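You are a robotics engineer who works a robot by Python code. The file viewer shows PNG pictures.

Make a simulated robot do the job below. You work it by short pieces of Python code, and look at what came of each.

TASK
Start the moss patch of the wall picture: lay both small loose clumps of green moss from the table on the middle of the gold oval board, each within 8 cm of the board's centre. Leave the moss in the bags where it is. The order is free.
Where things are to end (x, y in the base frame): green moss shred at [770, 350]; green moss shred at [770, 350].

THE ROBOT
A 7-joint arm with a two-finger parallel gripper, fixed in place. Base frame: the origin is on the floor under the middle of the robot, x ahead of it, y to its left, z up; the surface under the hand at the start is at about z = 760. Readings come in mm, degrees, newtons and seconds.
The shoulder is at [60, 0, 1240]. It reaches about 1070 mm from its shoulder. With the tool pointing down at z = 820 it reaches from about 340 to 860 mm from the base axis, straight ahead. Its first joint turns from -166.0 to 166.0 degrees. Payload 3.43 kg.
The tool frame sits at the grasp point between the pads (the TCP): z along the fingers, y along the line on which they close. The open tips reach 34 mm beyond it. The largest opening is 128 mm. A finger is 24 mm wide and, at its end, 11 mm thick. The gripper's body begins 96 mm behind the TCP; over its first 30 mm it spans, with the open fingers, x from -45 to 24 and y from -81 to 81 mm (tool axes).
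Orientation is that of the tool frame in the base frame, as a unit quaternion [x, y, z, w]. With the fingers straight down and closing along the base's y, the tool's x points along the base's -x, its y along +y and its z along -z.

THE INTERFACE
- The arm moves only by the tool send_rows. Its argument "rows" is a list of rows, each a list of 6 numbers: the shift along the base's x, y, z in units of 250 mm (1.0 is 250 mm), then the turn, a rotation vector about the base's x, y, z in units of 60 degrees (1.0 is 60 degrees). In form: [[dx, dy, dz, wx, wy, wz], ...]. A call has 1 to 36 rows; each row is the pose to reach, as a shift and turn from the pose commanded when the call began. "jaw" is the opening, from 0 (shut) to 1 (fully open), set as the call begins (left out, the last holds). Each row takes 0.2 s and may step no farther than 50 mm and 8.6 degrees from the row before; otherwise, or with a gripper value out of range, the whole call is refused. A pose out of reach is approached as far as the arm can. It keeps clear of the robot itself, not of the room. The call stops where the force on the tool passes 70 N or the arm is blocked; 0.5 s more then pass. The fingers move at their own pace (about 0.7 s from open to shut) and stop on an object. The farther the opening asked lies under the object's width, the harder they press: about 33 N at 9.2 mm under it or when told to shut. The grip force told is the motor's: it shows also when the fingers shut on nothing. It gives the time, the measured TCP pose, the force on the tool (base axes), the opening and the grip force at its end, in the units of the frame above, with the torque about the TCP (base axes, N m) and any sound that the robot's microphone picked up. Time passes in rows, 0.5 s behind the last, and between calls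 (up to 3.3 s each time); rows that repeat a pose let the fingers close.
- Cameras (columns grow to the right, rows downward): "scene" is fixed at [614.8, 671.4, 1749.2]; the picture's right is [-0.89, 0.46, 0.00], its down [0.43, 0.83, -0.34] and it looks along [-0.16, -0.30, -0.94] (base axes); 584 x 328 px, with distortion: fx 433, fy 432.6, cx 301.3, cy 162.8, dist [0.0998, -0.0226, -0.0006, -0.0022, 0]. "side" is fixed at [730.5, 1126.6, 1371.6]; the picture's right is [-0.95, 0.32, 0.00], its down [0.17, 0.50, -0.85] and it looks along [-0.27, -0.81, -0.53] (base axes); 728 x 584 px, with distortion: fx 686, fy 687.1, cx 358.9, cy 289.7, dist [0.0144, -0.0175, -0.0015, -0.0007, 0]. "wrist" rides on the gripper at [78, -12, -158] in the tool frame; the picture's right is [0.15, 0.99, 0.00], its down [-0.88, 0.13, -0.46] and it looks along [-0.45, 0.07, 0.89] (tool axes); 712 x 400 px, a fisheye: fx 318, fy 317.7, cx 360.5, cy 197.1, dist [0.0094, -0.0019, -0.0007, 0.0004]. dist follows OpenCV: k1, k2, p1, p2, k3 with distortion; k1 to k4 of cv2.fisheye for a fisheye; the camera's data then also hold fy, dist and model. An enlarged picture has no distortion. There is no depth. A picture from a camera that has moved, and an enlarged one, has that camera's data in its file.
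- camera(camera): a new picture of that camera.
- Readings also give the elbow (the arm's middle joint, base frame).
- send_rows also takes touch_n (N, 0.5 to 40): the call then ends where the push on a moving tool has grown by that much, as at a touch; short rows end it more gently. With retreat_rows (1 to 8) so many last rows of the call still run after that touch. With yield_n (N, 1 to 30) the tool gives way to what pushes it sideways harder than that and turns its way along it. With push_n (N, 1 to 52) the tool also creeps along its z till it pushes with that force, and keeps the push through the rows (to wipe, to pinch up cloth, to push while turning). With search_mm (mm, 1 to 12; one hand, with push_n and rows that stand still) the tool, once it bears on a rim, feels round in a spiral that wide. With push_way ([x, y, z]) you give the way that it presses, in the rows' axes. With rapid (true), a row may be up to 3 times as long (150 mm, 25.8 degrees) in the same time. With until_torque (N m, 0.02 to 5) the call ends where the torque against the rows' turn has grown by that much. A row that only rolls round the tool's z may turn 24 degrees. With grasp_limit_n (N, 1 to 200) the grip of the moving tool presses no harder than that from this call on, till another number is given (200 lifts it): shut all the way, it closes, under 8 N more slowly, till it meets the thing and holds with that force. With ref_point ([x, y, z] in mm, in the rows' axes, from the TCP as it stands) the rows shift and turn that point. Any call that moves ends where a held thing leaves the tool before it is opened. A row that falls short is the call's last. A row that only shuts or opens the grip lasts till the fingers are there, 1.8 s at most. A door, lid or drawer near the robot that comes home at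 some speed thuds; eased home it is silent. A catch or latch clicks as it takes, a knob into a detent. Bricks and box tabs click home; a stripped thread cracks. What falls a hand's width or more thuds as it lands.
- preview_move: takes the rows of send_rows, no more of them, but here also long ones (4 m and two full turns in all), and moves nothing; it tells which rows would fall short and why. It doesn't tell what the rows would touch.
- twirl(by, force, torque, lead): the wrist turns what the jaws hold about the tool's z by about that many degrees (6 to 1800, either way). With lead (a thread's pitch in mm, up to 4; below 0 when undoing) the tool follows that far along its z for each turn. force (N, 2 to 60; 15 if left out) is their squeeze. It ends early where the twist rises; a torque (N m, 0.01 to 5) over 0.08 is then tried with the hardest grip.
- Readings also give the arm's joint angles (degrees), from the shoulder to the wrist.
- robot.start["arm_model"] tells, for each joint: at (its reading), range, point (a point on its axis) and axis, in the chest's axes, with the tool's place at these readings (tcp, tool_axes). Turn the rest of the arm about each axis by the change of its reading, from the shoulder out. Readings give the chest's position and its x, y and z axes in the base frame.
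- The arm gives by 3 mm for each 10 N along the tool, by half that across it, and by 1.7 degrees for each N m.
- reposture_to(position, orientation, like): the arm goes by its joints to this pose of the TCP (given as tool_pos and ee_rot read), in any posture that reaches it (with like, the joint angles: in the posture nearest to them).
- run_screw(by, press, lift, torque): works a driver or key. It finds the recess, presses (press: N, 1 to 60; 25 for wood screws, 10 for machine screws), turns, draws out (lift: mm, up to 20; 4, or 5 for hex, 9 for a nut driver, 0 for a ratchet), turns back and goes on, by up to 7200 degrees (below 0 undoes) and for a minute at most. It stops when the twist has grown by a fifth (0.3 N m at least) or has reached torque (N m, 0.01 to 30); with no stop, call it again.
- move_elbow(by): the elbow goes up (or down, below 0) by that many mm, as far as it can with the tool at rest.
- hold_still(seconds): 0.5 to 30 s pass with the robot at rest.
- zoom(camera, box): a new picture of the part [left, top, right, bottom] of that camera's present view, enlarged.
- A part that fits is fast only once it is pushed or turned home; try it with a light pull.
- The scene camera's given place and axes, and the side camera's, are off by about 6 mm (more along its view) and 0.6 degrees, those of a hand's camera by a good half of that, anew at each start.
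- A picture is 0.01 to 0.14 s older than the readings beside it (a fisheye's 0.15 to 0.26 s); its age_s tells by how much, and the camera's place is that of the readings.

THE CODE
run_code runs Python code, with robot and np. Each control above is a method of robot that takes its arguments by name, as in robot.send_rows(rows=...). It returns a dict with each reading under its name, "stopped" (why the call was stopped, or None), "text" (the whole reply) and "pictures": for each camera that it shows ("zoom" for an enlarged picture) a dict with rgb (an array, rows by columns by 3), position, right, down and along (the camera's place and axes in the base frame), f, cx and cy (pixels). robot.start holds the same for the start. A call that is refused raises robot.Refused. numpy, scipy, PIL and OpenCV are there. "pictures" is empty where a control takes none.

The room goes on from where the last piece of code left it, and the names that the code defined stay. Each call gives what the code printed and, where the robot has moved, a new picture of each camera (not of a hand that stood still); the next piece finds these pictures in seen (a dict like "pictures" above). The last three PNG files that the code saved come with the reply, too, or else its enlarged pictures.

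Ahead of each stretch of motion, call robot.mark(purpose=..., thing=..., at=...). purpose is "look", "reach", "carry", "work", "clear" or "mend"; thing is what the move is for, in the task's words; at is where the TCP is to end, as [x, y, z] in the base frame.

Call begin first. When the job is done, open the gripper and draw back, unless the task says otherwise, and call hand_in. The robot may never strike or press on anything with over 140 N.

Request:
begin()

```text
The code runs in /workdir/runs/start0.
time_s: 0.0
tool_pos: [397.6, 332.3, 1017.3]
ee_rot: [0.0, 1.0, -0.001, -0.001]
ft_force: [-0.5, -0.5, 0.7]
wrist_torque: [0.02, -0.01, 0.03]
finger_gap: 128.2
gripper_force: 0.0
joint angles: [-100.0, 91.1, 86.6, 121.2, -92.7, -92.3, -21.3]
elbow: [23.8, 433.1, 1250.9]
chest position: [59.8, 0.3, 1239.7]
chest axes: [[1.0, 0.0003, 0.0001], [-0.0003, 1.0, -0.0001], [-0.0001, 0.0001, 1.0]]
at 0 s; pictures: scene, wrist, side
```

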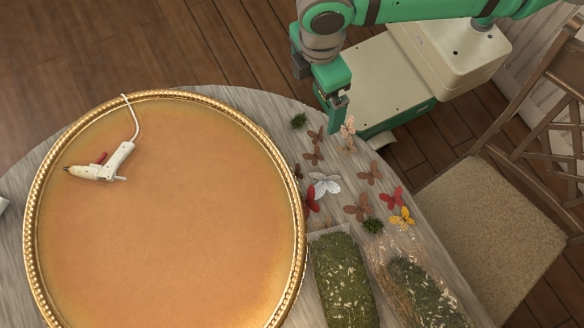

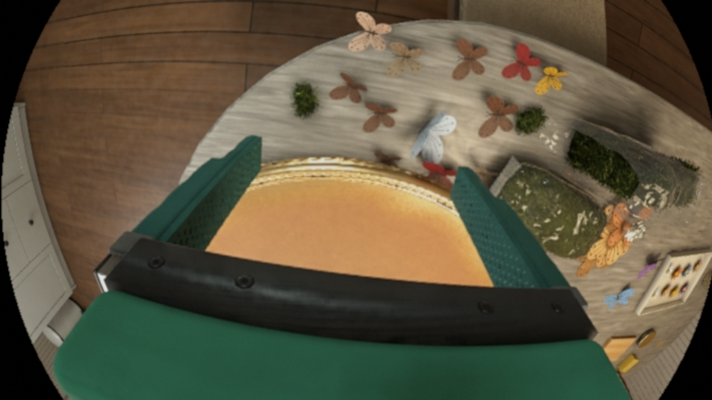

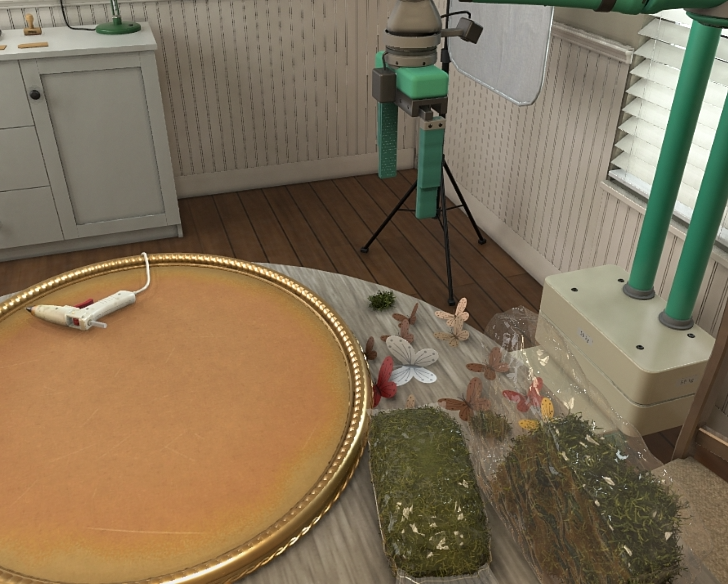

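```python
import numpy as np, cv2
from PIL import Image
print(robot.start.keys())
for k,v in robot.start['pictures'].items():
    print(k,{a:b for a,b in v.items() if a!='rgb'})
print(robot.start['arm_model'])
z1=robot.zoom(camera='scene',box=[270,95,350,155])
z2=robot.zoom(camera='scene',box=[335,190,425,255])
z3=robot.zoom(camera='side',box=[340,265,460,355])
for z in (z1,z2,z3): print({a:b for a,b in z['pictures']['zoom'].items() if a!='rgb'}, z['pictures']['zoom']['rgb'].shape)
```

```text
dict_keys(['stopped', 'text', 'time_s', 'tool_pos', 'ee_rot', 'ft_force', 'wrist_torque', 'finger_gap', 'gripper_force', 'joint angles', 'elbow', 'chest position', 'chest axes', 'pictures', 'arm_model'])
scene {'position': array([ 614.8,  671.4, 1749.2]), 'right': array([-0.8864,  0.463 ,  0.    ]), 'down': array([ 0.435 ,  0.8328, -0.3423]), 'along': array([-0.1585, -0.3034, -0.9396]), 'f': 433.0, 'cx': 301.3, 'cy': 162.8, 'fy': 432.6, 'dist': array([ 0.0998, -0.0226, -0.0006, -0.0022,  0.    ]), 'model': 'radial', 'age_s': 0.035}
wrist {'position': array([ 318.5,  322.3, 1174.3]), 'right': array([-0.1484,  0.9889,  0.0011]), 'down': array([0.8805, 0.1315, 0.4554]), 'along': array([ 0.4503,  0.0685, -0.8903]), 'f': 318.0, 'cx': 360.5, 'cy': 197.1, 'fy': 317.7, 'dist': array([ 0.0094, -0.0019, -0.0007,  0.0004]), 'model': 'fisheye', 'age_s': 0.165}
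side {'position': array([ 730.5, 1126.6, 1371.6]), 'right': array([-0.9486,  0.3163,  0.    ]), 'down': array([ 0.1673,  0.5016, -0.8488]), 'along': array([-0.2685, -0.8052, -0.5288]), 'f': 686.0, 'cx': 358.9, 'cy': 289.7, 'fy': 687.1, 'dist': array([ 0.0144, -0.0175, -0.0015, -0.0007,  0.    ]), 'model': 'radial', 'age_s': 0.052}
{'at': [-100.03, 91.14, 86.65, 121.24, -92.71, -92.27, -21.32], 'range': [[-164.0, 164.0], [-84.0, 124.0], [-147.0, 147.0], [2.0, 147.0], [-164.0, 164.0], [-115.0, 115.0], [-172.0, 172.0]], 'point': [[0.1, -0.1, 100.1], [0.1, -0.1, 0.1], [-22.6, 128.2, 2.8], [-35.6, 434.8, 11.2], [93.8, 427.8, 18.0], [337.8, 332.7, 28.4], [337.8, 332.7, -41.6]], 'axis': [[-0.0001, 0.0001, -1.0], [0.9847, 0.1741, -0.0001], [-0.1741, 0.9845, 0.0201], [0.054, 0.0299, -0.9981], [0.931, -0.3629, 0.0395], [-0.3632, -0.9317, -0.0001], [-0.0001, 0.0002, -1.0]], 'slides': [False, False, False, False, False, False, False], 'tcp': [337.8, 332.7, -222.6], 'tool_axes': [[-1.0, -0.0004, 0.0001], [-0.0004, 1.0, 0.0002], [-0.0001, 0.0002, -1.0]]}
{'position': array([ 614.8,  671.4, 1749.2]), 'right': array([-0.8864,  0.463 ,  0.    ]), 'down': array([ 0.435 ,  0.8328, -0.3423]), 'along': array([-0.1585, -0.3034, -0.9396]), 'f': 2367.6, 'cx': 244.3, 'cy': 369.8, 'age_s': 0.035} (327, 584, 3)
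{'position': array([ 614.8,  671.4, 1749.2]), 'right': array([-0.8864,  0.463 ,  0.    ]), 'down': array([ 0.435 ,  0.8328, -0.3423]), 'along': array([-0.1585, -0.3034, -0.9396]), 'f': 2185.7, 'cx': -103.1, 'cy': -136.8, 'age_s': 0.035} (327, 584, 3)
{'position': array([ 730.5, 1126.6, 1371.6]), 'right': array([-0.9486,  0.3163,  0.    ]), 'down': array([ 0.1673,  0.5016, -0.8488]), 'along': array([-0.2685, -0.8052, -0.5288]), 'f': 4160.3, 'cx': 114.6, 'cy': 167.3, 'age_s': 0.052} (581, 728, 3)
at 0 s; pictures: 002_zoom.png, 003_zoom.png, 004_zoom.png
```

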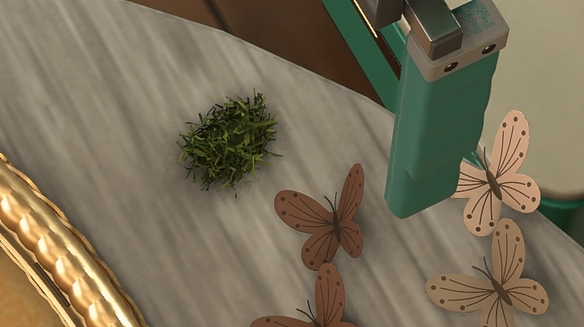

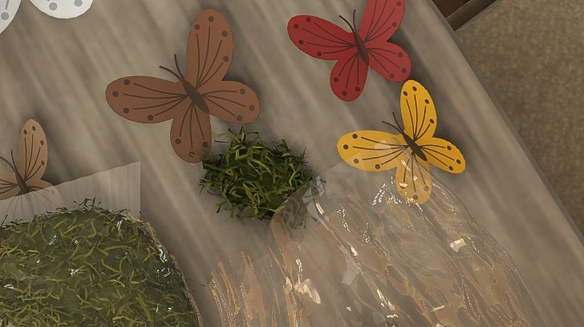

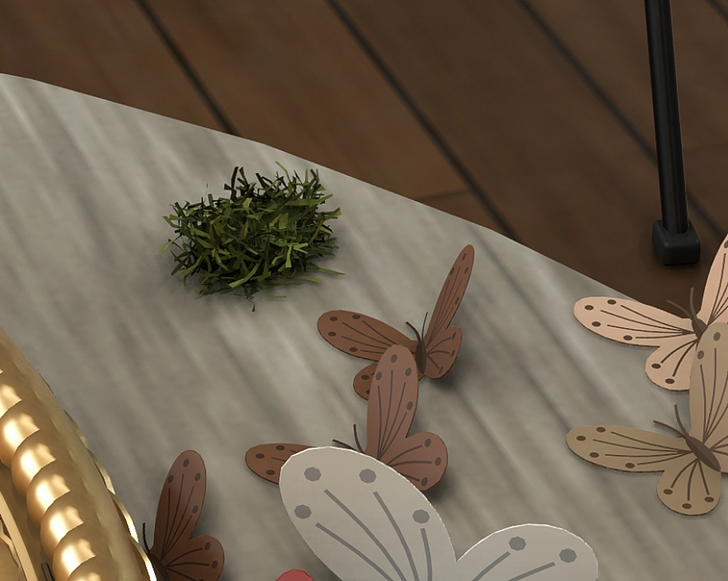

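```python
z4=robot.zoom(camera='side',box=[430,365,560,465])
z5=robot.zoom(camera='wrist',box=[465,70,615,160])
z6=robot.zoom(camera='side',box=[420,285,728,584])
for z in (z4,z5,z6): print({a:b for a,b in z['pictures']['zoom'].items() if a!='rgb'}, z['pictures']['zoom']['rgb'].shape)
```

```text
{'position': array([ 730.5, 1126.6, 1371.6]), 'right': array([-0.9486,  0.3163,  0.    ]), 'down': array([ 0.1673,  0.5016, -0.8488]), 'along': array([-0.2685, -0.8052, -0.5288]), 'f': 3844.4, 'cx': -398.6, 'cy': -410.8, 'age_s': 0.052} (581, 728, 3)
{'position': array([ 318.5,  322.3, 1174.3]), 'right': array([-0.1484,  0.9889,  0.0011]), 'down': array([0.8805, 0.1315, 0.4554]), 'along': array([ 0.4503,  0.0685, -0.8903]), 'f': 936.4, 'cx': -320.6, 'cy': 670.9, 'age_s': 0.165} (712, 712, 3)
{'position': array([ 730.5, 1126.6, 1371.6]), 'right': array([-0.9486,  0.3163,  0.    ]), 'down': array([ 0.1673,  0.5016, -0.8488]), 'along': array([-0.2685, -0.8052, -0.5288]), 'f': 1334.6, 'cx': 4.4, 'cy': 8.9, 'age_s': 0.052} (581, 728, 3)
at 0 s; pictures: 005_zoom.png, 006_zoom.png, 007_zoom.png
```

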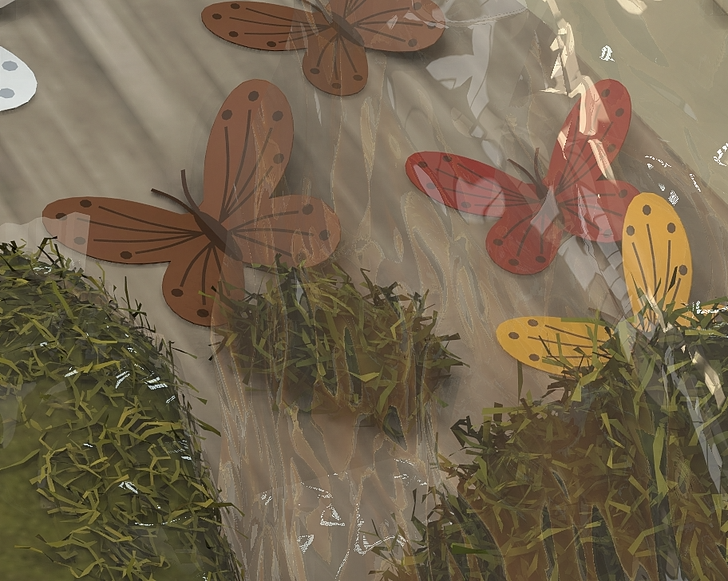

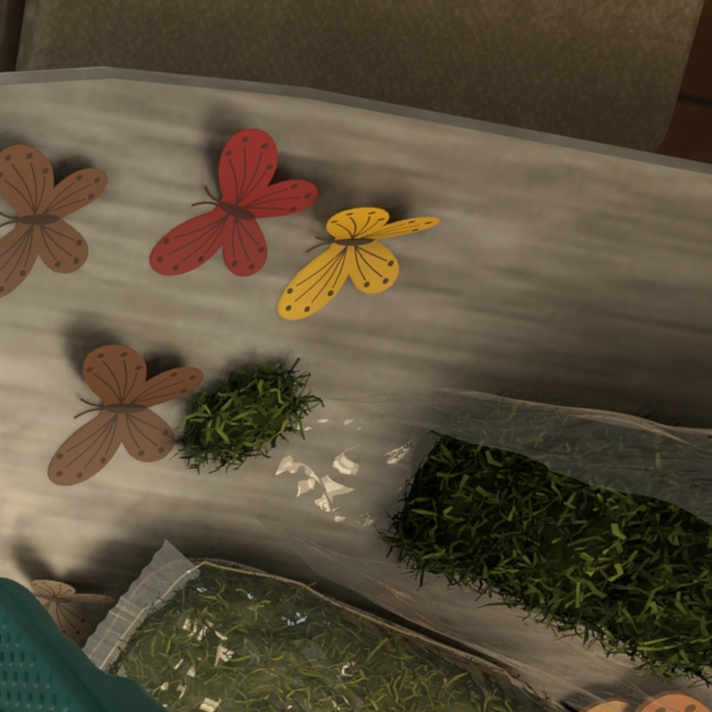

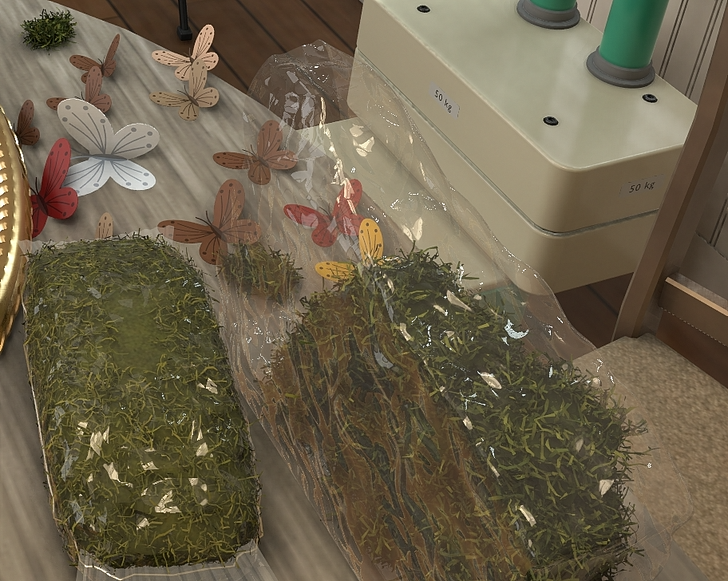

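```python
def ray(p,u,v):
    f=p['f'];fy=p.get('fy',f)
    if p.get('model')=='fisheye':
        K=np.array([[f,0,p['cx']],[0,fy,p['cy']],[0,0,1.]])
        x,y=cv2.fisheye.undistortPoints(np.array([[[u,v]]],float),K,np.array(p['dist'],float))[0,0]
    elif p.get('model')=='radial':
        K=np.array([[f,0,p['cx']],[0,fy,p['cy']],[0,0,1.]])
        x,y=cv2.undistortPoints(np.array([[[u,v]]],float),K,np.array(p['dist'],float))[0,0]
    else:
        x,y=(u-p['cx'])/f,(v-p['cy'])/f
    d=x*np.array(p['right'])+y*np.array(p['down'])+np.array(p['along'])
    return np.array(p['position'],float),d/np.linalg.norm(d)
def onz(p,u,v,z):
    o,d=ray(p,u,v); return o+d*(z-o[2])/d[2]
def tri(*obs):
    A=np.zeros((3,3));b=np.zeros(3);R=[]
    for p,u,v in obs:
        o,d=ray(p,u,v);M=np.eye(3)-np.outer(d,d);A+=M;b+=M@o;R.append((o,M))
    X=np.linalg.solve(A,b)
    return X.round(1),[round(float(np.linalg.norm(M@(X-o))),1) for o,M in R]
def proj(p,X):
    X=np.atleast_2d(np.array(X,float))-p['position']
    c=np.stack([X@p['right'],X@p['down'],X@p['along']],1)
    f=p['f'];fy=p.get('fy',f);K=np.array([[f,0,p['cx']],[0,fy,p['cy']],[0,0,1.]])
    if p.get('model')=='fisheye':
        return cv2.fisheye.projectPoints(c[None],np.zeros(3),np.zeros(3),K,np.array(p['dist'],float))[0][0]
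    d=np.array(p['dist'],float) if p.get('model')=='radial' else np.zeros(5)
    return cv2.projectPoints(c,np.zeros(3),np.zeros(3),K,d)[0][:,0]
Z=lambda z:z['pictures']['zoom']
S=robot.start['pictures']
print('A',tri((Z(z1),228,142),(Z(z3),254,232),(S['wrist'],305,99)))
print('A',tri((Z(z1),228,142),(Z(z3),254,232)))
print('B',tri((Z(z2),258,178),(Z(z4),335,345),(Z(z5),247,415)))
print('B',tri((Z(z2),258,178),(Z(z4),335,345)))
print('brown body',tri((Z(z2),196,99),(Z(z4),212,232),(Z(z5),122,408)))
print('red body',tri((Z(z2),362,48),(Z(z4),545,205),(Z(z5),236,211)))
print('yellow body',tri((Z(z2),415,150),(Z(z5),353,242)))
print('brown wings')
print(tri((Z(z2),212,10),(Z(z4),262,80),(Z(z5),112,346)))
print(tri((Z(z2),106,90),(Z(z4),43,214),(Z(z5),55,483)))
print(tri((Z(z2),260,108),(Z(z4),340,225),(Z(z5),202,374)))
print(tri((Z(z2),190,163),(Z(z4),197,326),(Z(z5),166,458)))
print('b1 body',tri((Z(z1),336,226),(Z(z3),421,357),(S['wrist'],348,88)))
print('yellow wings',tri((Z(z2),337,147),(Z(z4),497,330),(Z(z5),284,318)), tri((Z(z2),412,81),(Z(z4),648,193),(Z(z5),362,208)))
for nm,p,pts in (('A',Z(z1),[(180,150),(275,135),(228,190),(232,95),(190,182),(262,95)]),('B',Z(z2),[(200,175),(320,185),(255,222),(250,132)])):
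    for u,v in pts: print(nm,onz(p,u,v,770).round(0))
z7=robot.zoom(camera='scene',box=[330,200,500,328])
z8=robot.zoom(camera='wrist',box=[265,60,385,140])
z9=robot.zoom(camera='wrist',box=[500,90,712,250])
```

```text
A (array([400.2, 257.4, 770.5]), [6.0, 2.2, 7.8])
A (array([403.2, 255. , 771.5]), [2.3, 2.3])
B (array([370.8, 569. , 772.3]), [5.7, 0.8, 6.0])
B (array([372.2, 566.3, 769.1]), [2.6, 2.6])
brown body (array([376.3, 521. , 765.1]), [3.9, 1.1, 4.8])
red body (array([296.7, 536.6, 766.1]), [3.4, 1.3, 4.6])
yellow body (array([299.8, 588.2, 765.6]), [3.8, 3.8])
brown wings
(array([352.6, 495. , 786.8]), [6.7, 1.3, 7.4])
(array([411.5, 501.1, 765.9]), [5.2, 0.9, 5.4])
(array([355.9, 541.1, 779.3]), [4.2, 0.0, 4.3])
(array([393.7, 547.1, 764.8]), [4.6, 0.3, 4.8])
b1 body (array([376.4, 312.8, 762.8]), [3.7, 0.6, 3.3])
yellow wings (array([331. , 571.8, 767.2]), [4.4, 0.5, 4.5]) (array([291.9, 565.6, 793.4]), [5.8, 1.5, 6.2])
A [426. 247. 770.]
A [384. 261. 770.]
A [416. 275. 770.]
A [392. 233. 770.]
A [429. 264. 770.]
A [380. 240. 770.]
B [397. 552. 770.]
B [352. 581. 770.]
B [386. 582. 770.]
B [367. 546. 770.]
at 0 s; pictures: 008_zoom.png, 009_zoom.png, 010_zoom.png
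```

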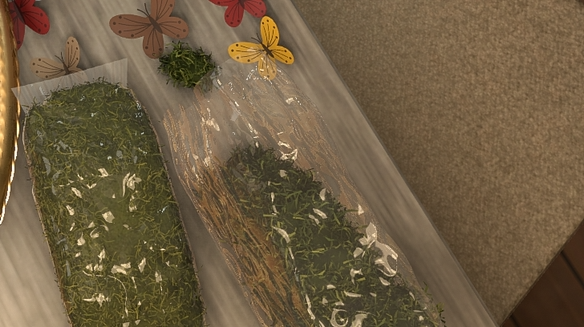

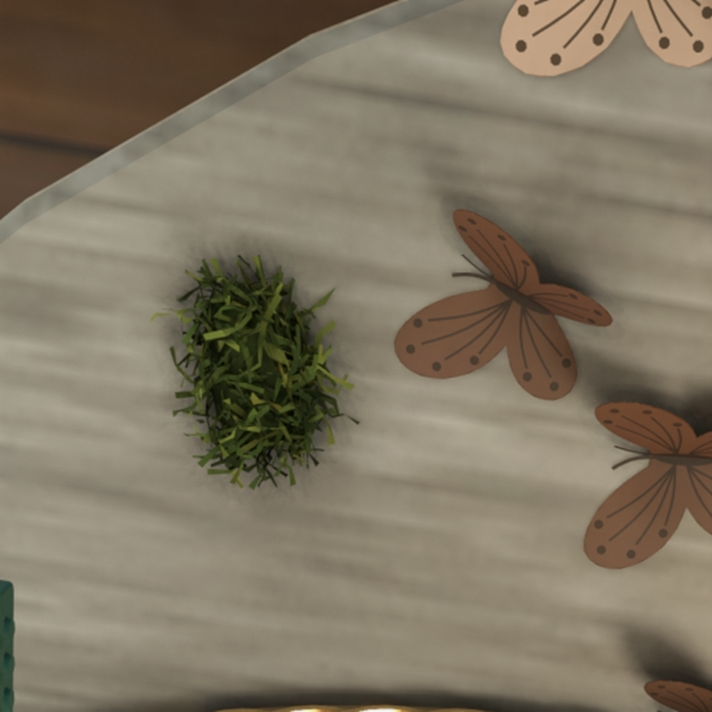

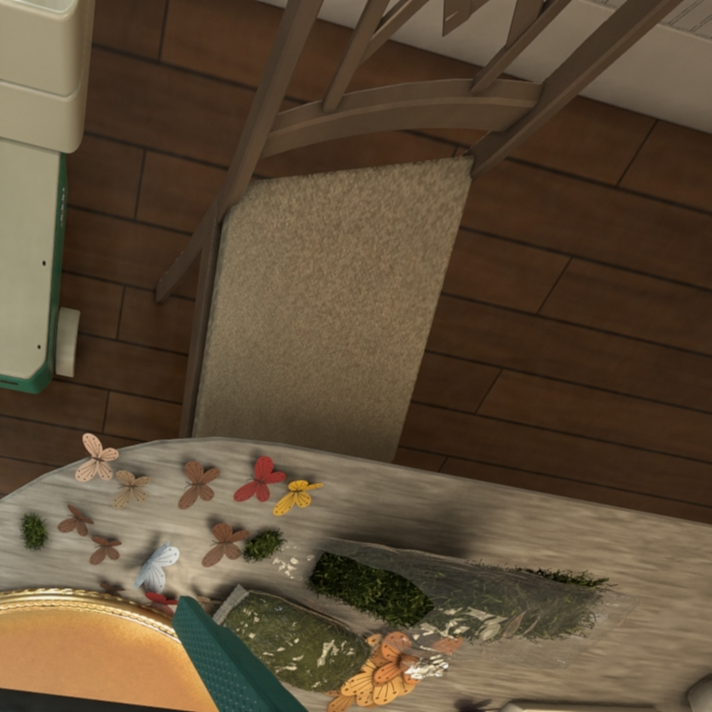

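```python
for (u,v) in [(320,42),(255,75),(355,55),(250,110),(440,150),(530,265)]:
    print((u,v))
    for z in (800,850,900,950,1000):
        X=onz(Z(z6),u,v,z); print('  ',X.round(0),proj(S['scene'],X).round(0),proj(S['wrist'],X).round(0))
za=robot.zoom(camera='scene',box=[350,205,450,290])
zb=robot.zoom(camera='side',box=[465,295,605,420])
zc=robot.zoom(camera='wrist',box=[550,110,670,230])
```

```text
(320, 42)
   [223. 380. 800.] [[390. 126.]] [[424. -23.]]
   [267. 446. 850.] [[393. 149.]] [[487.  23.]]
   [311. 511. 900.] [[396. 175.]] [[556.  86.]]
   [356. 576. 950.] [[400. 206.]] [[618. 159.]]
   [ 400.  641. 1000.] [[404. 243.]] [[666. 232.]]
(255, 75)
   [292. 405. 800.] [[370. 147.]] [[435.  37.]]
   [330. 468. 850.] [[373. 169.]] [[494.  86.]]
   [368. 531. 900.] [[377. 196.]] [[555. 145.]]
   [407. 594. 950.] [[381. 227.]] [[610. 208.]]
   [ 445.  657. 1000.] [[387. 264.]] [[653. 268.]]
(355, 55)
   [206. 405. 800.] [[401. 131.]] [[447. -31.]]
   [252. 468. 850.] [[404. 154.]] [[509.  16.]]
   [298. 531. 900.] [[407. 180.]] [[574.  79.]]
   [344. 594. 950.] [[410. 211.]] [[633. 152.]]
   [ 390.  657. 1000.] [[415. 249.]] [[677. 224.]]
(250, 110)
   [316. 443. 800.] [[370. 165.]] [[462.  64.]]
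   [352. 503. 850.] [[373. 187.]] [[517. 112.]]
   [388. 563. 900.] [[377. 214.]] [[571. 168.]]
   [425. 623. 950.] [[381. 245.]] [[619. 225.]]
   [ 461.  682. 1000.] [[387. 282.]] [[656. 279.]]
(440, 150)
   [213. 527. 800.] [[428. 176.]] [[538.   4.]]
   [258. 579. 850.] [[430. 198.]] [[587.  53.]]
   [303. 632. 900.] [[432. 225.]] [[634. 111.]]
   [349. 684. 950.] [[436. 256.]] [[673. 172.]]
   [ 394.  737. 1000.] [[439. 294.]] [[703. 233.]]
(530, 265)
   [226. 644. 800.] [[452. 223.]] [[603.  44.]]
   [271. 686. 850.] [[454. 246.]] [[639.  89.]]
   [315. 728. 900.] [[456. 273.]] [[671. 139.]]
   [359. 770. 950.] [[459. 304.]] [[698. 191.]]
   [ 403.  813. 1000.] [[463. 343.]] [[719. 242.]]
at 0 s; pictures: 011_zoom.png, 012_zoom.png, 013_zoom.png
```

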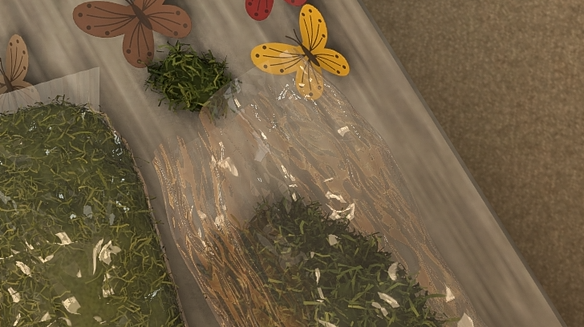

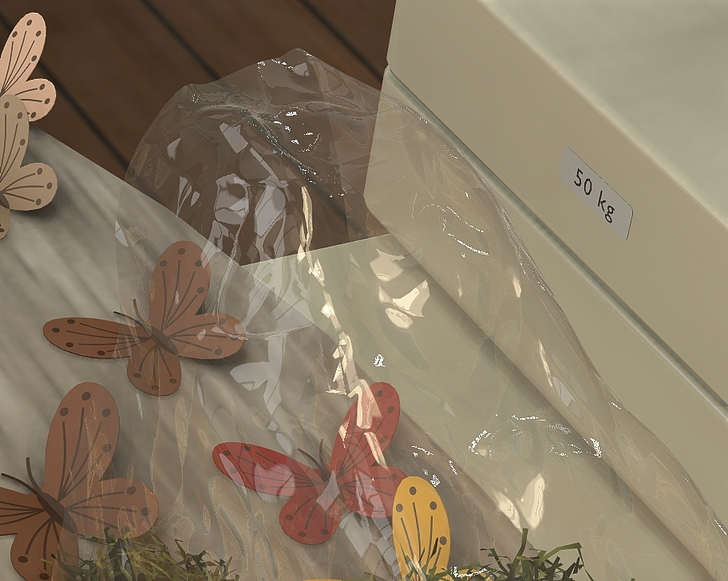

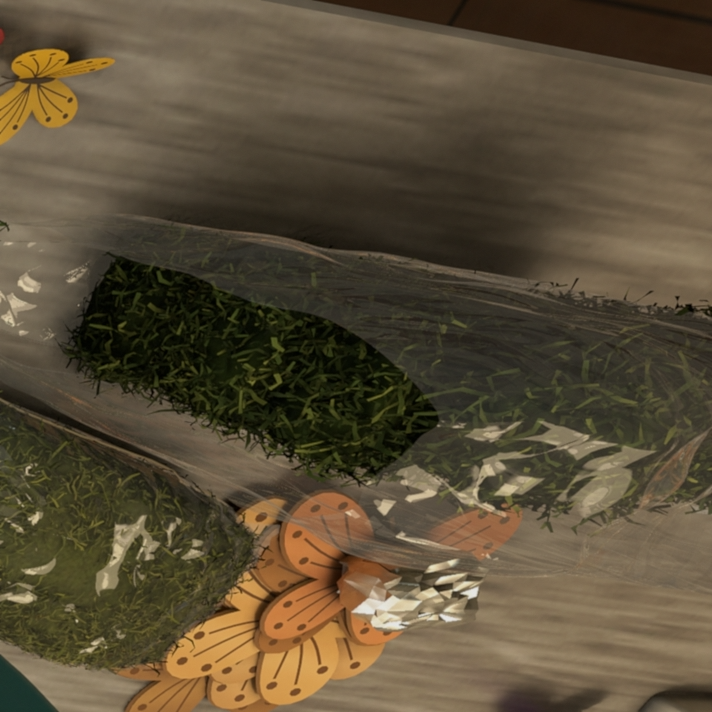

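```python
def ortho(p,cx,cy,z,half=80,s=4,grid=20):
    n=2*half*s
    jj,ii=np.meshgrid(np.arange(n),np.arange(n))
    X=np.stack([cx-half+jj/s, cy+half-ii/s, np.full(ii.shape,z,float)],-1).reshape(-1,3)
    uv=proj(p,X).reshape(n,n,2).astype(np.float32)
    im=cv2.remap(np.ascontiguousarray(p['rgb']),uv[...,0],uv[...,1],cv2.INTER_LINEAR)
    im=np.ascontiguousarray(im)
    for g in range(int(np.ceil((cx-half)/grid))*grid,int(cx+half),grid):
        j=int((g-cx+half)*s); cv2.line(im,(j,0),(j,8),(255,255,255),1); cv2.putText(im,str(g),(j-12,20),0,0.35,(255,255,255),1)
        for h in range(int(np.ceil((cy-half)/grid))*grid,int(cy+half),grid):
            i=int((cy+half-h)*s); cv2.circle(im,(j,i),1,(0,255,255),-1)
    for h in range(int(np.ceil((cy-half)/grid))*grid,int(cy+half),grid):
        i=int((cy+half-h)*s); cv2.putText(im,str(h),(2,i+4),0,0.35,(255,255,255),1)
    return im
Image.fromarray(np.hstack([ortho(Z(z1),400,270,770,70),ortho(Z(z8),400,270,770,70)])).save('oa.png')
Image.fromarray(np.hstack([ortho(Z(z2),370,565,770,70),ortho(Z(z5),370,565,770,70)])).save('ob.png')
Image.fromarray(ortho(S['scene'],650,400,770,450,1,50)).save('oc.png')
for (u,v) in [(438,420),(375,478),(330,320),(108,253),(480,565),(355,612),(330,545)]:
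    print((u,v))
    for z in (780,850,900,925,950,975):
        X=onz(Z(zc),u,v,z); print('  ',X.round(0),proj(Z(za),X).round(0),proj(Z(zb),X).round(0))
```

```text
(438, 420)
   [413. 855. 780.] [[412. 590.]] [[ 658. 1596.]]
   [397. 761. 850.] [[375. 403.]] [[517. 958.]]
   [385. 693. 900.] [[347. 261.]] [[427. 552.]]
   [379. 659. 925.] [[332. 186.]] [[385. 362.]]
   [372. 625. 950.] [[317. 109.]] [[345. 181.]]
   [366. 592. 975.] [[301.  30.]] [[306.   7.]]
(375, 478)
   [448. 845. 780.] [[346. 605.]] [[ 472. 1604.]]
   [425. 752. 850.] [[318. 416.]] [[374. 963.]]
   [409. 686. 900.] [[298. 271.]] [[311. 555.]]
   [401. 653. 925.] [[287. 196.]] [[282. 365.]]
   [392. 620. 950.] [[275. 118.]] [[254. 183.]]
   [384. 587. 975.] [[264.  37.]] [[228.   9.]]
(330, 320)
   [374. 769. 780.] [[385. 400.]] [[ 576. 1180.]]
   [364. 689. 850.] [[353. 246.]] [[465. 688.]]
   [357. 633. 900.] [[328. 127.]] [[391. 360.]]
   [354. 604. 925.] [[315.  64.]] [[356. 203.]]
   [350. 576. 950.] [[302.  -1.]] [[321.  50.]]
   [346. 548. 975.] [[288. -68.]] [[288. -98.]]
(108, 253)
   [360. 648. 780.] [[289. 190.]] [[345. 775.]]
   [353. 590. 850.] [[271.  70.]] [[289. 410.]]
   [347. 549. 900.] [[257. -25.]] [[250. 156.]]
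   [345. 528. 925.] [[250. -74.]] [[231.  31.]]
   [342. 507. 950.] [[ 242. -126.]] [[212. -93.]]
   [339. 487. 975.] [[ 235. -180.]] [[ 193. -216.]]
(480, 565)
   [489. 938. 780.] [[376. 824.]] [[ 565. 2187.]]
   [459. 828. 850.] [[344. 595.]] [[ 431. 1319.]]
   [437. 750. 900.] [[319. 422.]] [[350. 798.]]
   [426. 711. 925.] [[306. 333.]] [[314. 562.]]
   [416. 672. 950.] [[293. 241.]] [[280. 342.]]
   [405. 633. 975.] [[279. 146.]] [[248. 135.]]
(355, 612)
   [528. 890. 780.] [[260. 770.]] [[ 214. 1977.]]
   [491. 789. 850.] [[245. 551.]] [[ 173. 1193.]]
   [464. 717. 900.] [[234. 385.]] [[148. 713.]]
   [451. 681. 925.] [[227. 299.]] [[136. 494.]]
   [438. 645. 950.] [[221. 211.]] [[125. 288.]]
   [425. 609. 975.] [[215. 120.]] [[115.  92.]]
(330, 545)
   [489. 848. 780.] [[282. 650.]] [[ 289. 1682.]]
   [459. 754. 850.] [[263. 453.]] [[ 233. 1013.]]
   [437. 688. 900.] [[250. 302.]] [[197. 590.]]
   [427. 655. 925.] [[242. 224.]] [[180. 394.]]
   [416. 621. 950.] [[235. 143.]] [[165. 206.]]
   [405. 588. 975.] [[227.  60.]] [[149.  27.]]
at 0 s; pictures: oa.png, ob.png, oc.png
```

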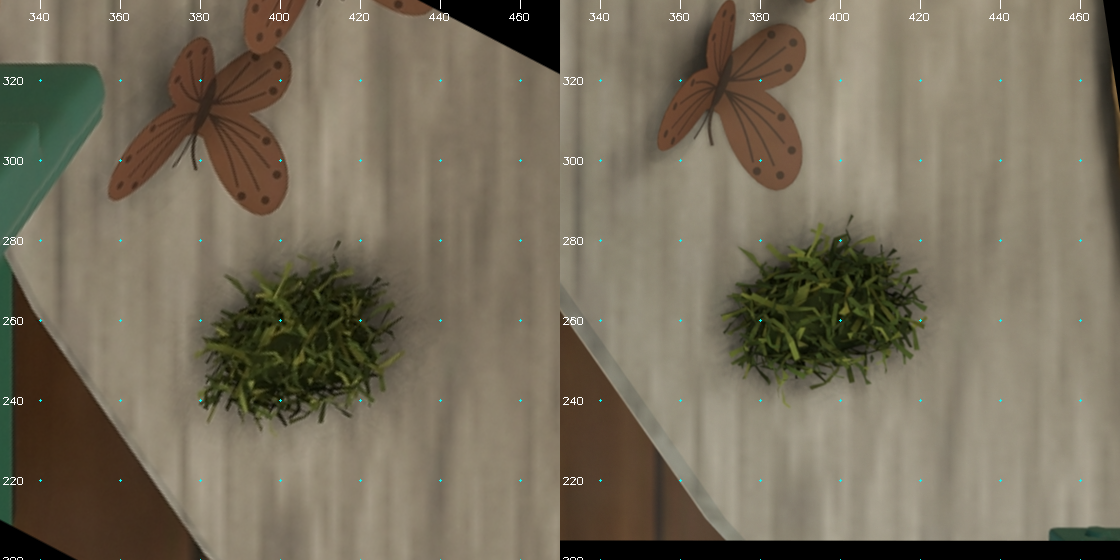

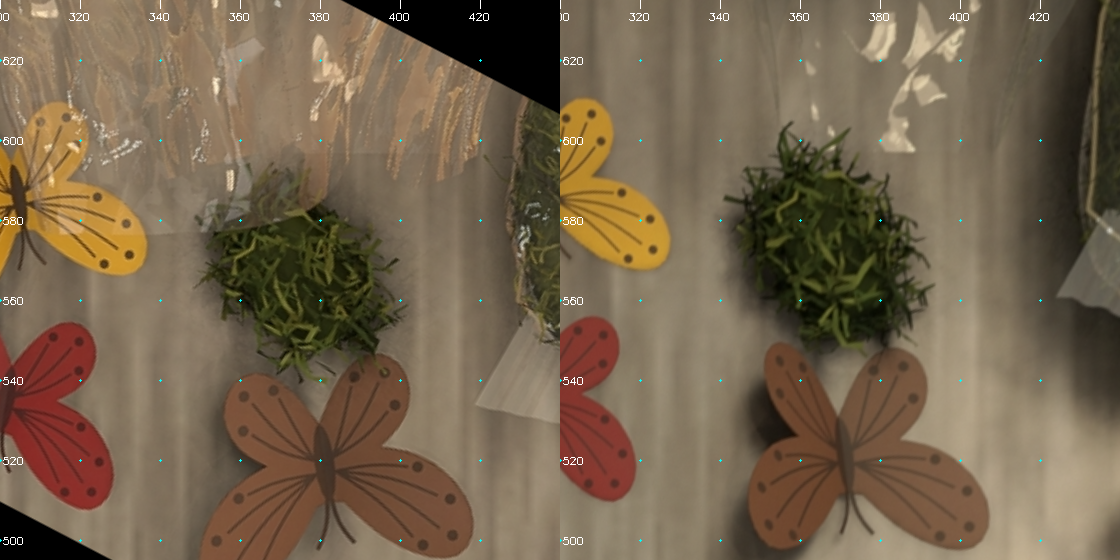

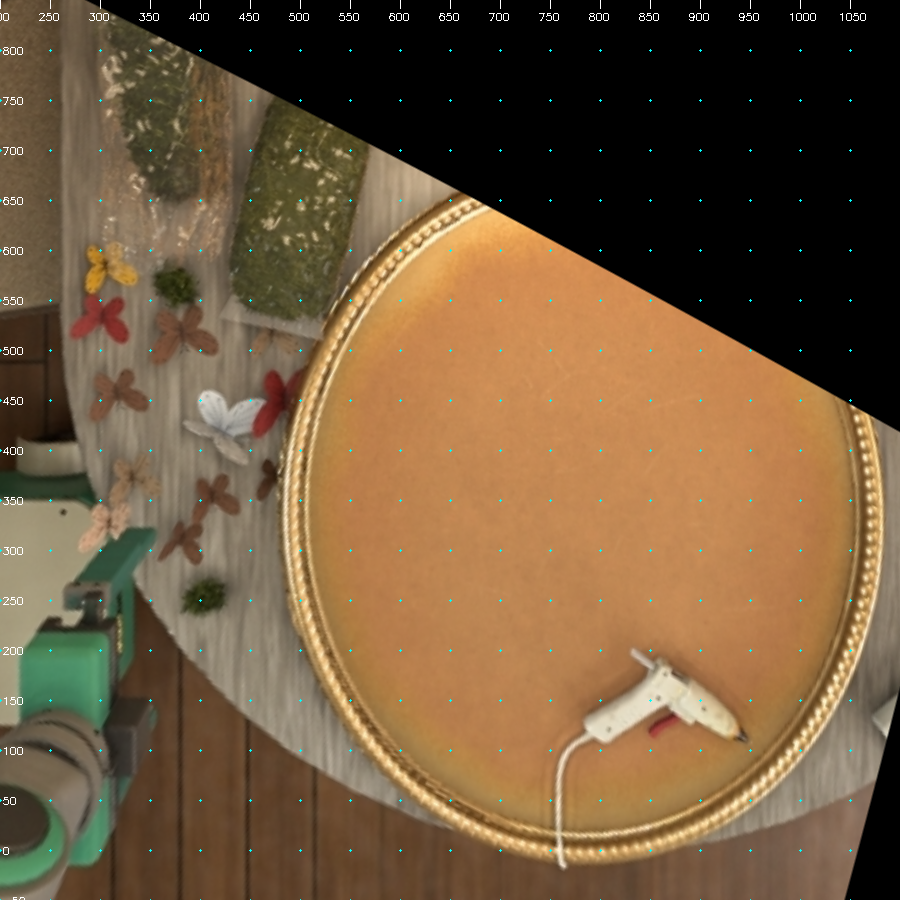

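```python
from scipy.spatial.transform import Rotation as Rot, Slerp
def tips(pos,q,gap,ztip=34):
    R=Rot.from_quat(q).as_matrix();P=[]
    for s in (1,-1):
        P.append([np.array(pos)+R@np.array([x,s*y,ztip]) for x,y in ((12,gap/2),(-12,gap/2),(-12,gap/2+11),(12,gap/2+11))])
    return np.array(P)
def drawtips(p,pos,q,gap):
    im=np.ascontiguousarray(p['rgb']).copy()
    for P in tips(pos,q,gap):
        uv=proj(p,P); cv2.polylines(im,[np.round(uv*16).astype(np.int32)],True,(255,0,255),1,cv2.LINE_AA,4)
    return im
s0=robot.start
zs=robot.zoom(camera='scene',box=[290,70,380,145]); zd=robot.zoom(camera='side',box=[350,140,470,235]); zw=robot.zoom(camera='wrist',box=[200,100,520,260])
for n,z in (('t1',zs),('t2',zd),('t3',zw)):
    Image.fromarray(drawtips(Z(z),s0['tool_pos'],s0['ee_rot'],s0['finger_gap'])).save(n+'.png')
R0=Rot.from_quat([0,1,0,0])
def ori(yaw,tilt=0):
    # tilt>0 leans the hand's body toward the camera side (tool +x)
    return Rot.from_euler('z',yaw,degrees=True)*R0*Rot.from_euler('y',-tilt,degrees=True)
print(ori(105,25).as_matrix().round(2))
def row(p0,r0,p,r): return list((np.array(p)-p0)/250)+list(np.degrees((r*r0.inv()).as_rotvec())/60)
p0=np.array(s0['tool_pos']);r0=Rot.from_quat(s0['ee_rot'])
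seq=[((400,258,880),ori(110)),((400,258,797),ori(110)),((400,258,880),ori(110)),((765,322,860),ori(110)),((765,322,805),ori(110)),((765,322,870),ori(110)),((380,500,900),ori(103,25)),((374,555,797),ori(103,25)),((380,500,900),ori(103,25)),((760,365,860),ori(103,25)),((760,365,805),ori(103,25))]
print(robot.preview_move(rows=[row(p0,r0,p,r) for p,r in seq])['text'])
```

```text
[[ 0.23 -0.97 -0.11]
 [-0.88 -0.26  0.41]
 [-0.42 -0.   -0.91]]
every row is in reach
at 0 s; pictures: scene, wrist, side, t1.png, t2.png, t3.png
```

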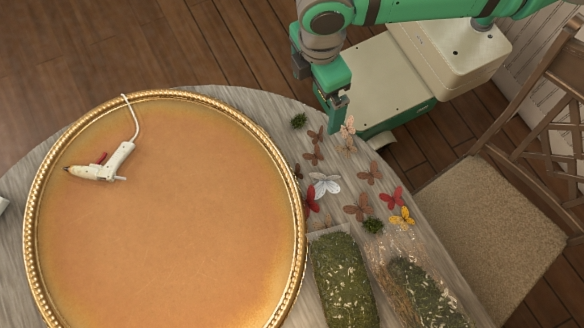

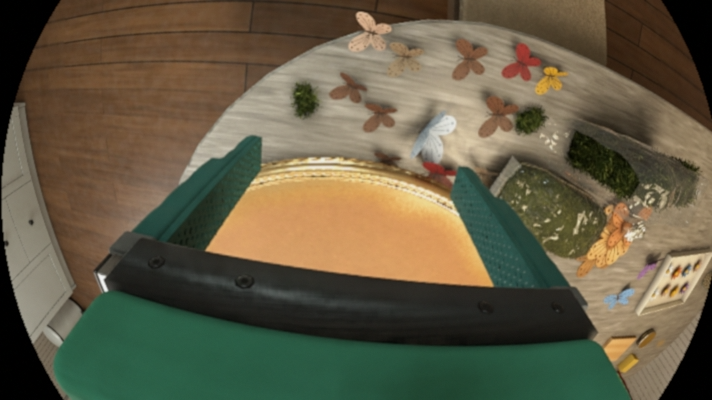

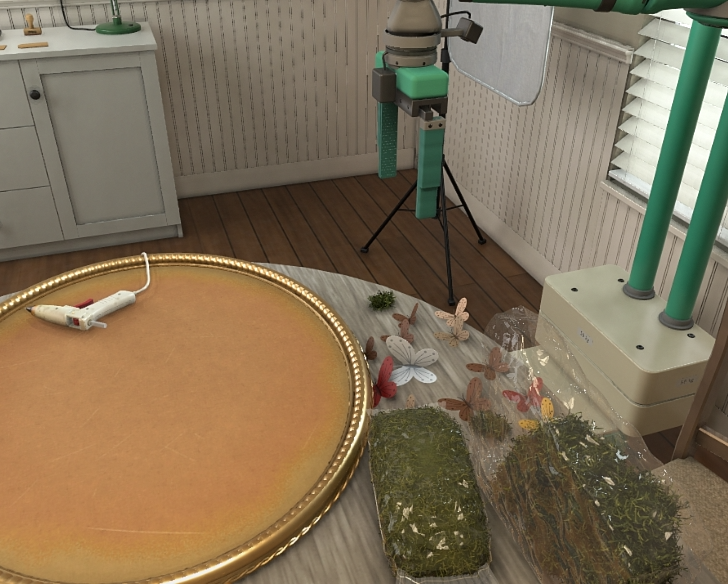

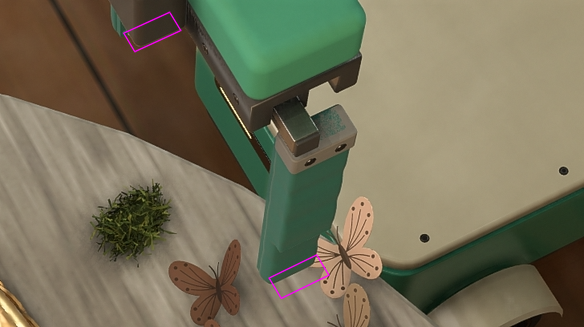

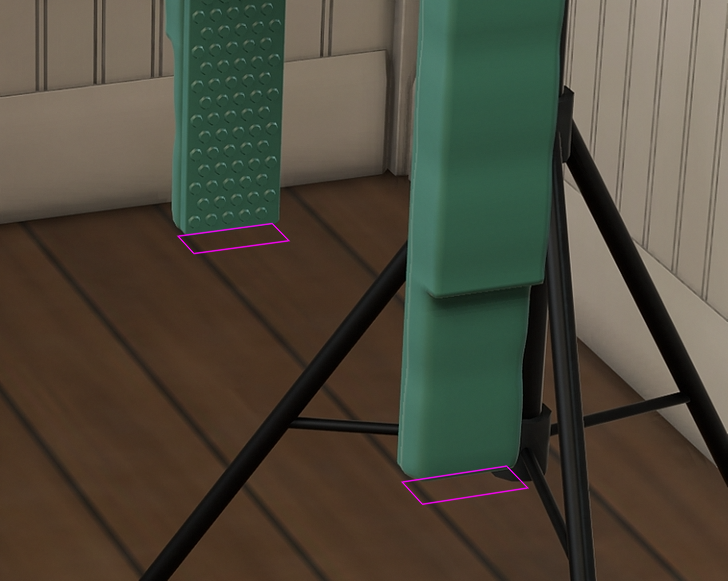

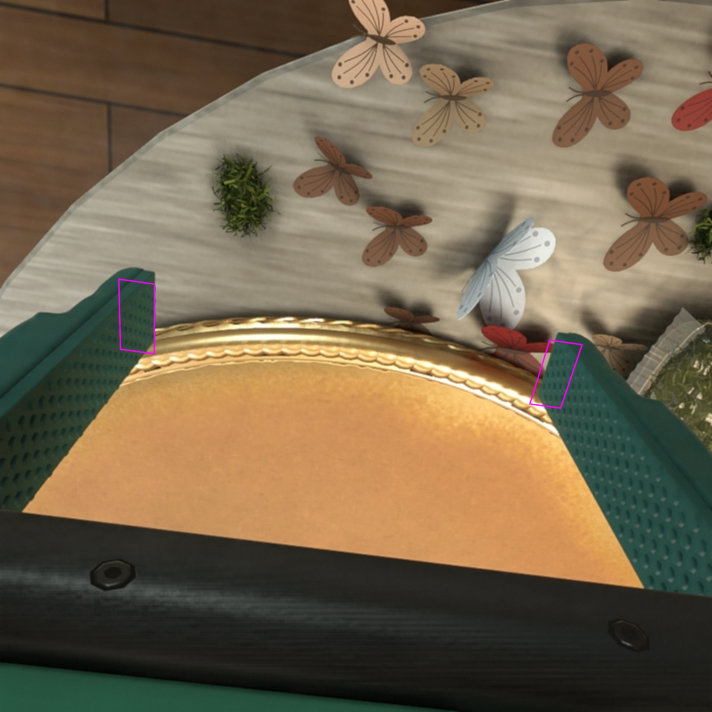

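```python
from scipy.interpolate import PchipInterpolator, CubicSpline
cmd={'p':np.array(s0['tool_pos'],float),'r':Rot.from_quat(s0['ee_rot'])}
def plan(wps,vmax=40.,wmax=7.5,ramp=2.5):
    P=[cmd['p']]+[np.array(p,float) for p,r in wps]
    W=[np.zeros(3)]+[np.degrees((r*cmd['r'].inv()).as_rotvec()) for p,r in wps]
    P=np.array(P);W=np.array(W)
    d=np.maximum(np.linalg.norm(np.diff(P,axis=0),axis=1)/vmax,np.linalg.norm(np.diff(W,axis=0),axis=1)/wmax)
    t=np.r_[0,np.cumsum(np.maximum(d,1e-3))]
    f=PchipInterpolator(t,np.hstack([P,W]))
    tt=np.linspace(0,t[-1],2000);Q=f(tt)
    ds=np.maximum(np.linalg.norm(np.diff(Q[:,:3],axis=0),axis=1)/vmax,np.linalg.norm(np.diff(Q[:,3:],axis=0),axis=1)/wmax)
    s=np.r_[0,np.cumsum(ds)];L=s[-1]
    n=int(np.ceil(L+ramp))
    k=np.arange(n)+0.5
    v=np.minimum(1,np.minimum(k,n-k)/ramp)
    while v.sum()<L:
        n+=1;k=np.arange(n)+0.5;v=np.minimum(1,np.minimum(k,n-k)/ramp)
    sk=np.cumsum(v)/v.sum()*L
    Q=f(np.interp(sk,s,tt))
    return [list((q[:3]-cmd['p'])/250)+list(q[3:]/60) for q in Q]
def go(wps,extra=0,vmax=40.,wmax=7.5,ramp=2.5,**kw):
    rows=plan(wps,vmax,wmax,ramp); rows+= [rows[-1]]*extra
    rows=[[float(x) for x in r] for r in rows]
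    r=robot.send_rows(rows=rows,**kw)
    if r['stopped']: cmd['p']=np.array(r['tool_pos'],float);cmd['r']=Rot.from_quat(r['ee_rot'])
    else: cmd['p']=np.array(wps[-1][0],float);cmd['r']=wps[-1][1]
    print(len(rows),'rows;',r['text']); return r
robot.mark(purpose='reach',thing='green moss shred (first clump)',at=[401,262,797])
r=go([((401,262,865),ori(110))],jaw=74/128)
w=robot.camera(camera='wrist')['pictures']['wrist']
u,v=proj(w,[401,262,770])[0];print(u,v)
zw=robot.zoom(camera='wrist',box=[int(u-100),int(v-70),int(u+100),int(v+110)])
Image.fromarray(drawtips(Z(zw),r['tool_pos'],r['ee_rot'],r['finger_gap'])).save('t3.png')
Image.fromarray(ortho(Z(zw),400,270,770,70)).save('oa.png')
```

```text
18 rows; time_s: 4.1
tool_pos: [400.6, 263.5, 863.9]
ee_rot: [0.82, -0.572, -0.003, 0.0]
ft_force: [0.3, -0.2, 0.1]
wrist_torque: [-0.01, -0.02, 0.04]
finger_gap: 73.7
gripper_force: 0.1
joint angles: [-97.0, 75.4, 99.9, 125.7, -72.4, -91.0, -140.0]
elbow: [47.5, 420.2, 1122.3]
joints allow a turn about the tool's z of: [320.0, -40.0]
chest position: [59.7, -0.4, 1240.2]
chest axes: [[1.0, 0.0008, 0.0001], [-0.0008, 1.0, -0.0001], [-0.0001, 0.0001, 1.0]]
358.2661644101747 139.0642036623612
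at 4 s; pictures: scene, wrist, side, t3.png, oa.png
```

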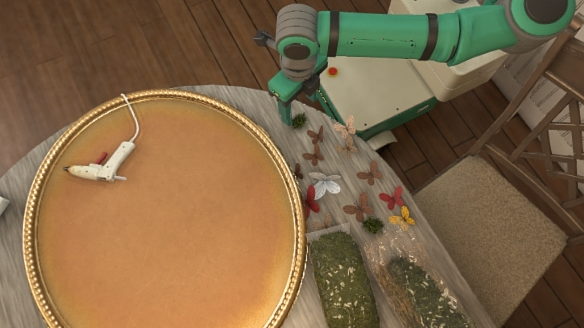

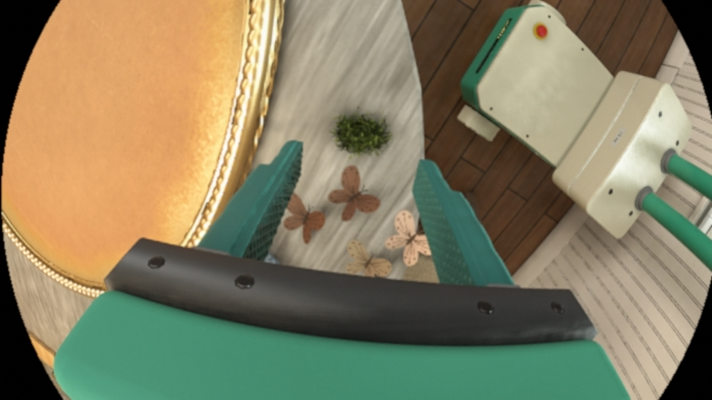

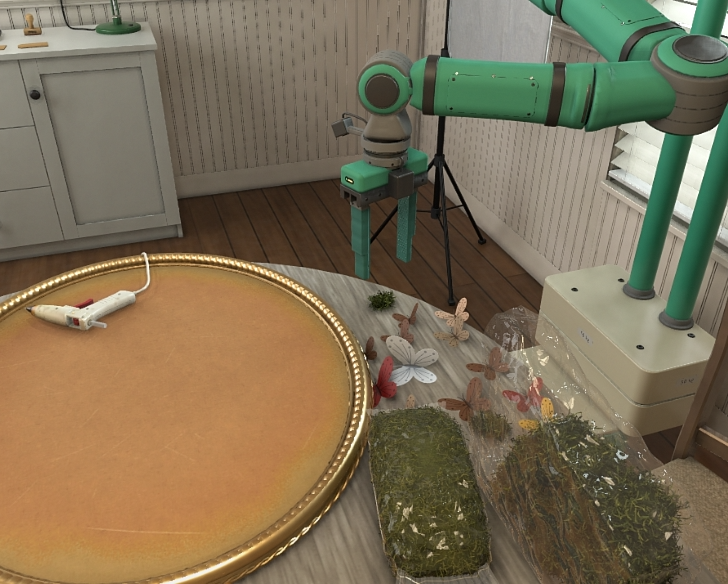

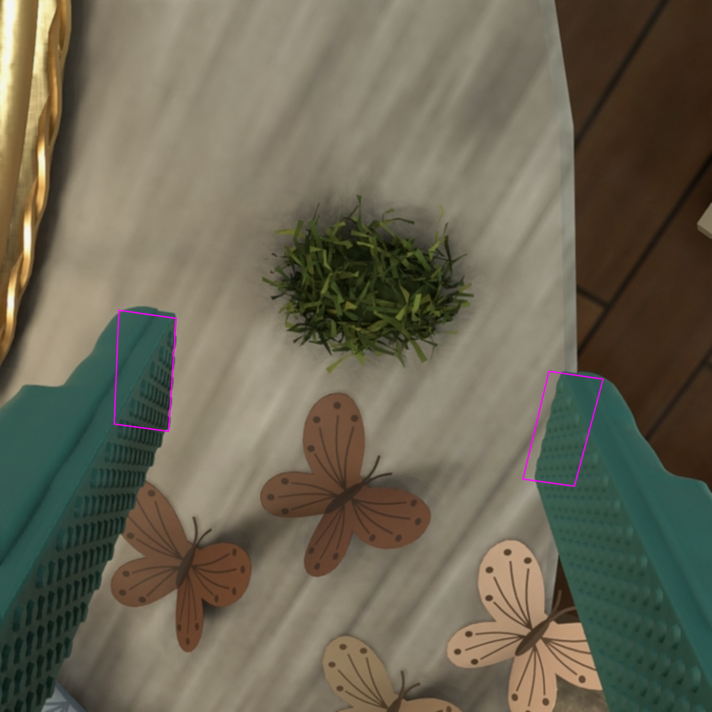

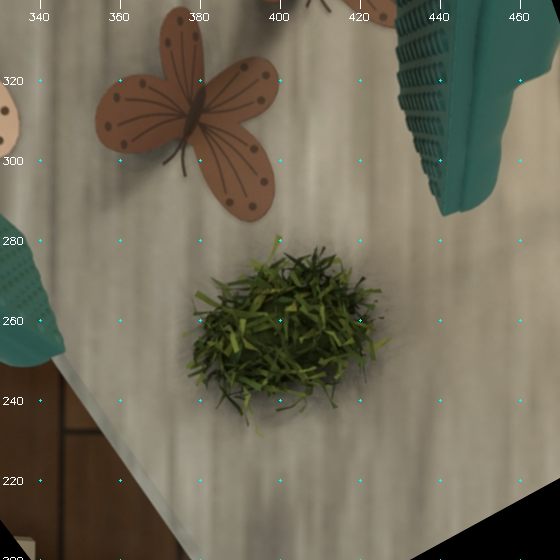

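```python
wA=Z(zw)
robot.mark(purpose='reach',thing='green moss shred (first clump)',at=[401,259,798])
r=go([((401,258.5,798),ori(110))],vmax=22,ramp=2)
if not r['stopped'] and abs(r['ft_force'][2])<6:
    r=robot.send_rows(rows=[[0]*6],jaw=0,grasp_limit_n=8);print(r['text'])
zw=robot.zoom(camera='wrist',box=[260,100,460,280])
zd=robot.zoom(camera='side',box=[330,250,450,345])
```

```text
6 rows; time_s: 5.7
tool_pos: [400.4, 258.9, 798.1]
ee_rot: [0.82, -0.573, -0.002, 0.0]
ft_force: [-0.7, -0.4, -0.1]
wrist_torque: [-0.02, 0.02, 0.02]
finger_gap: 73.7
gripper_force: 0.0
joint angles: [-97.2, 70.9, 106.5, 122.2, -65.1, -87.3, -138.6]
elbow: [47.6, 409.8, 1088.5]
joints allow a turn about the tool's z of: [330.0, -50.0]
chest position: [59.4, -1.3, 1239.6]
chest axes: [[1.0, 0.0001, 0.0001], [-0.0001, 1.0, -0.0001], [-0.0001, 0.0001, 1.0]]
time_s: 10.7
tool_pos: [401.7, 258.9, 799.4]
ee_rot: [0.82, -0.573, -0.001, 0.0]
ft_force: [0.0, -0.2, 0.9]
mean force: [0.1, 0.03, -0.01]
wrist_torque: [-0.01, 0.02, 0.01]
finger_gap: 1.1
gripper_force: 16.1
joint angles: [-97.4, 70.8, 106.4, 122.2, -65.1, -87.2, -138.3]
elbow: [44.3, 409.0, 1087.1]
joints allow a turn about the tool's z of: [330.0, -50.0]
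chest position: [59.3, -1.3, 1239.6]
chest axes: [[1.0, 0.0001, 0.0001], [-0.0001, 1.0, -0.0001], [-0.0001, 0.0001, 1.0]]
at 11 s; pictures: scene, wrist, side, 025_zoom.png, 026_zoom.png
```

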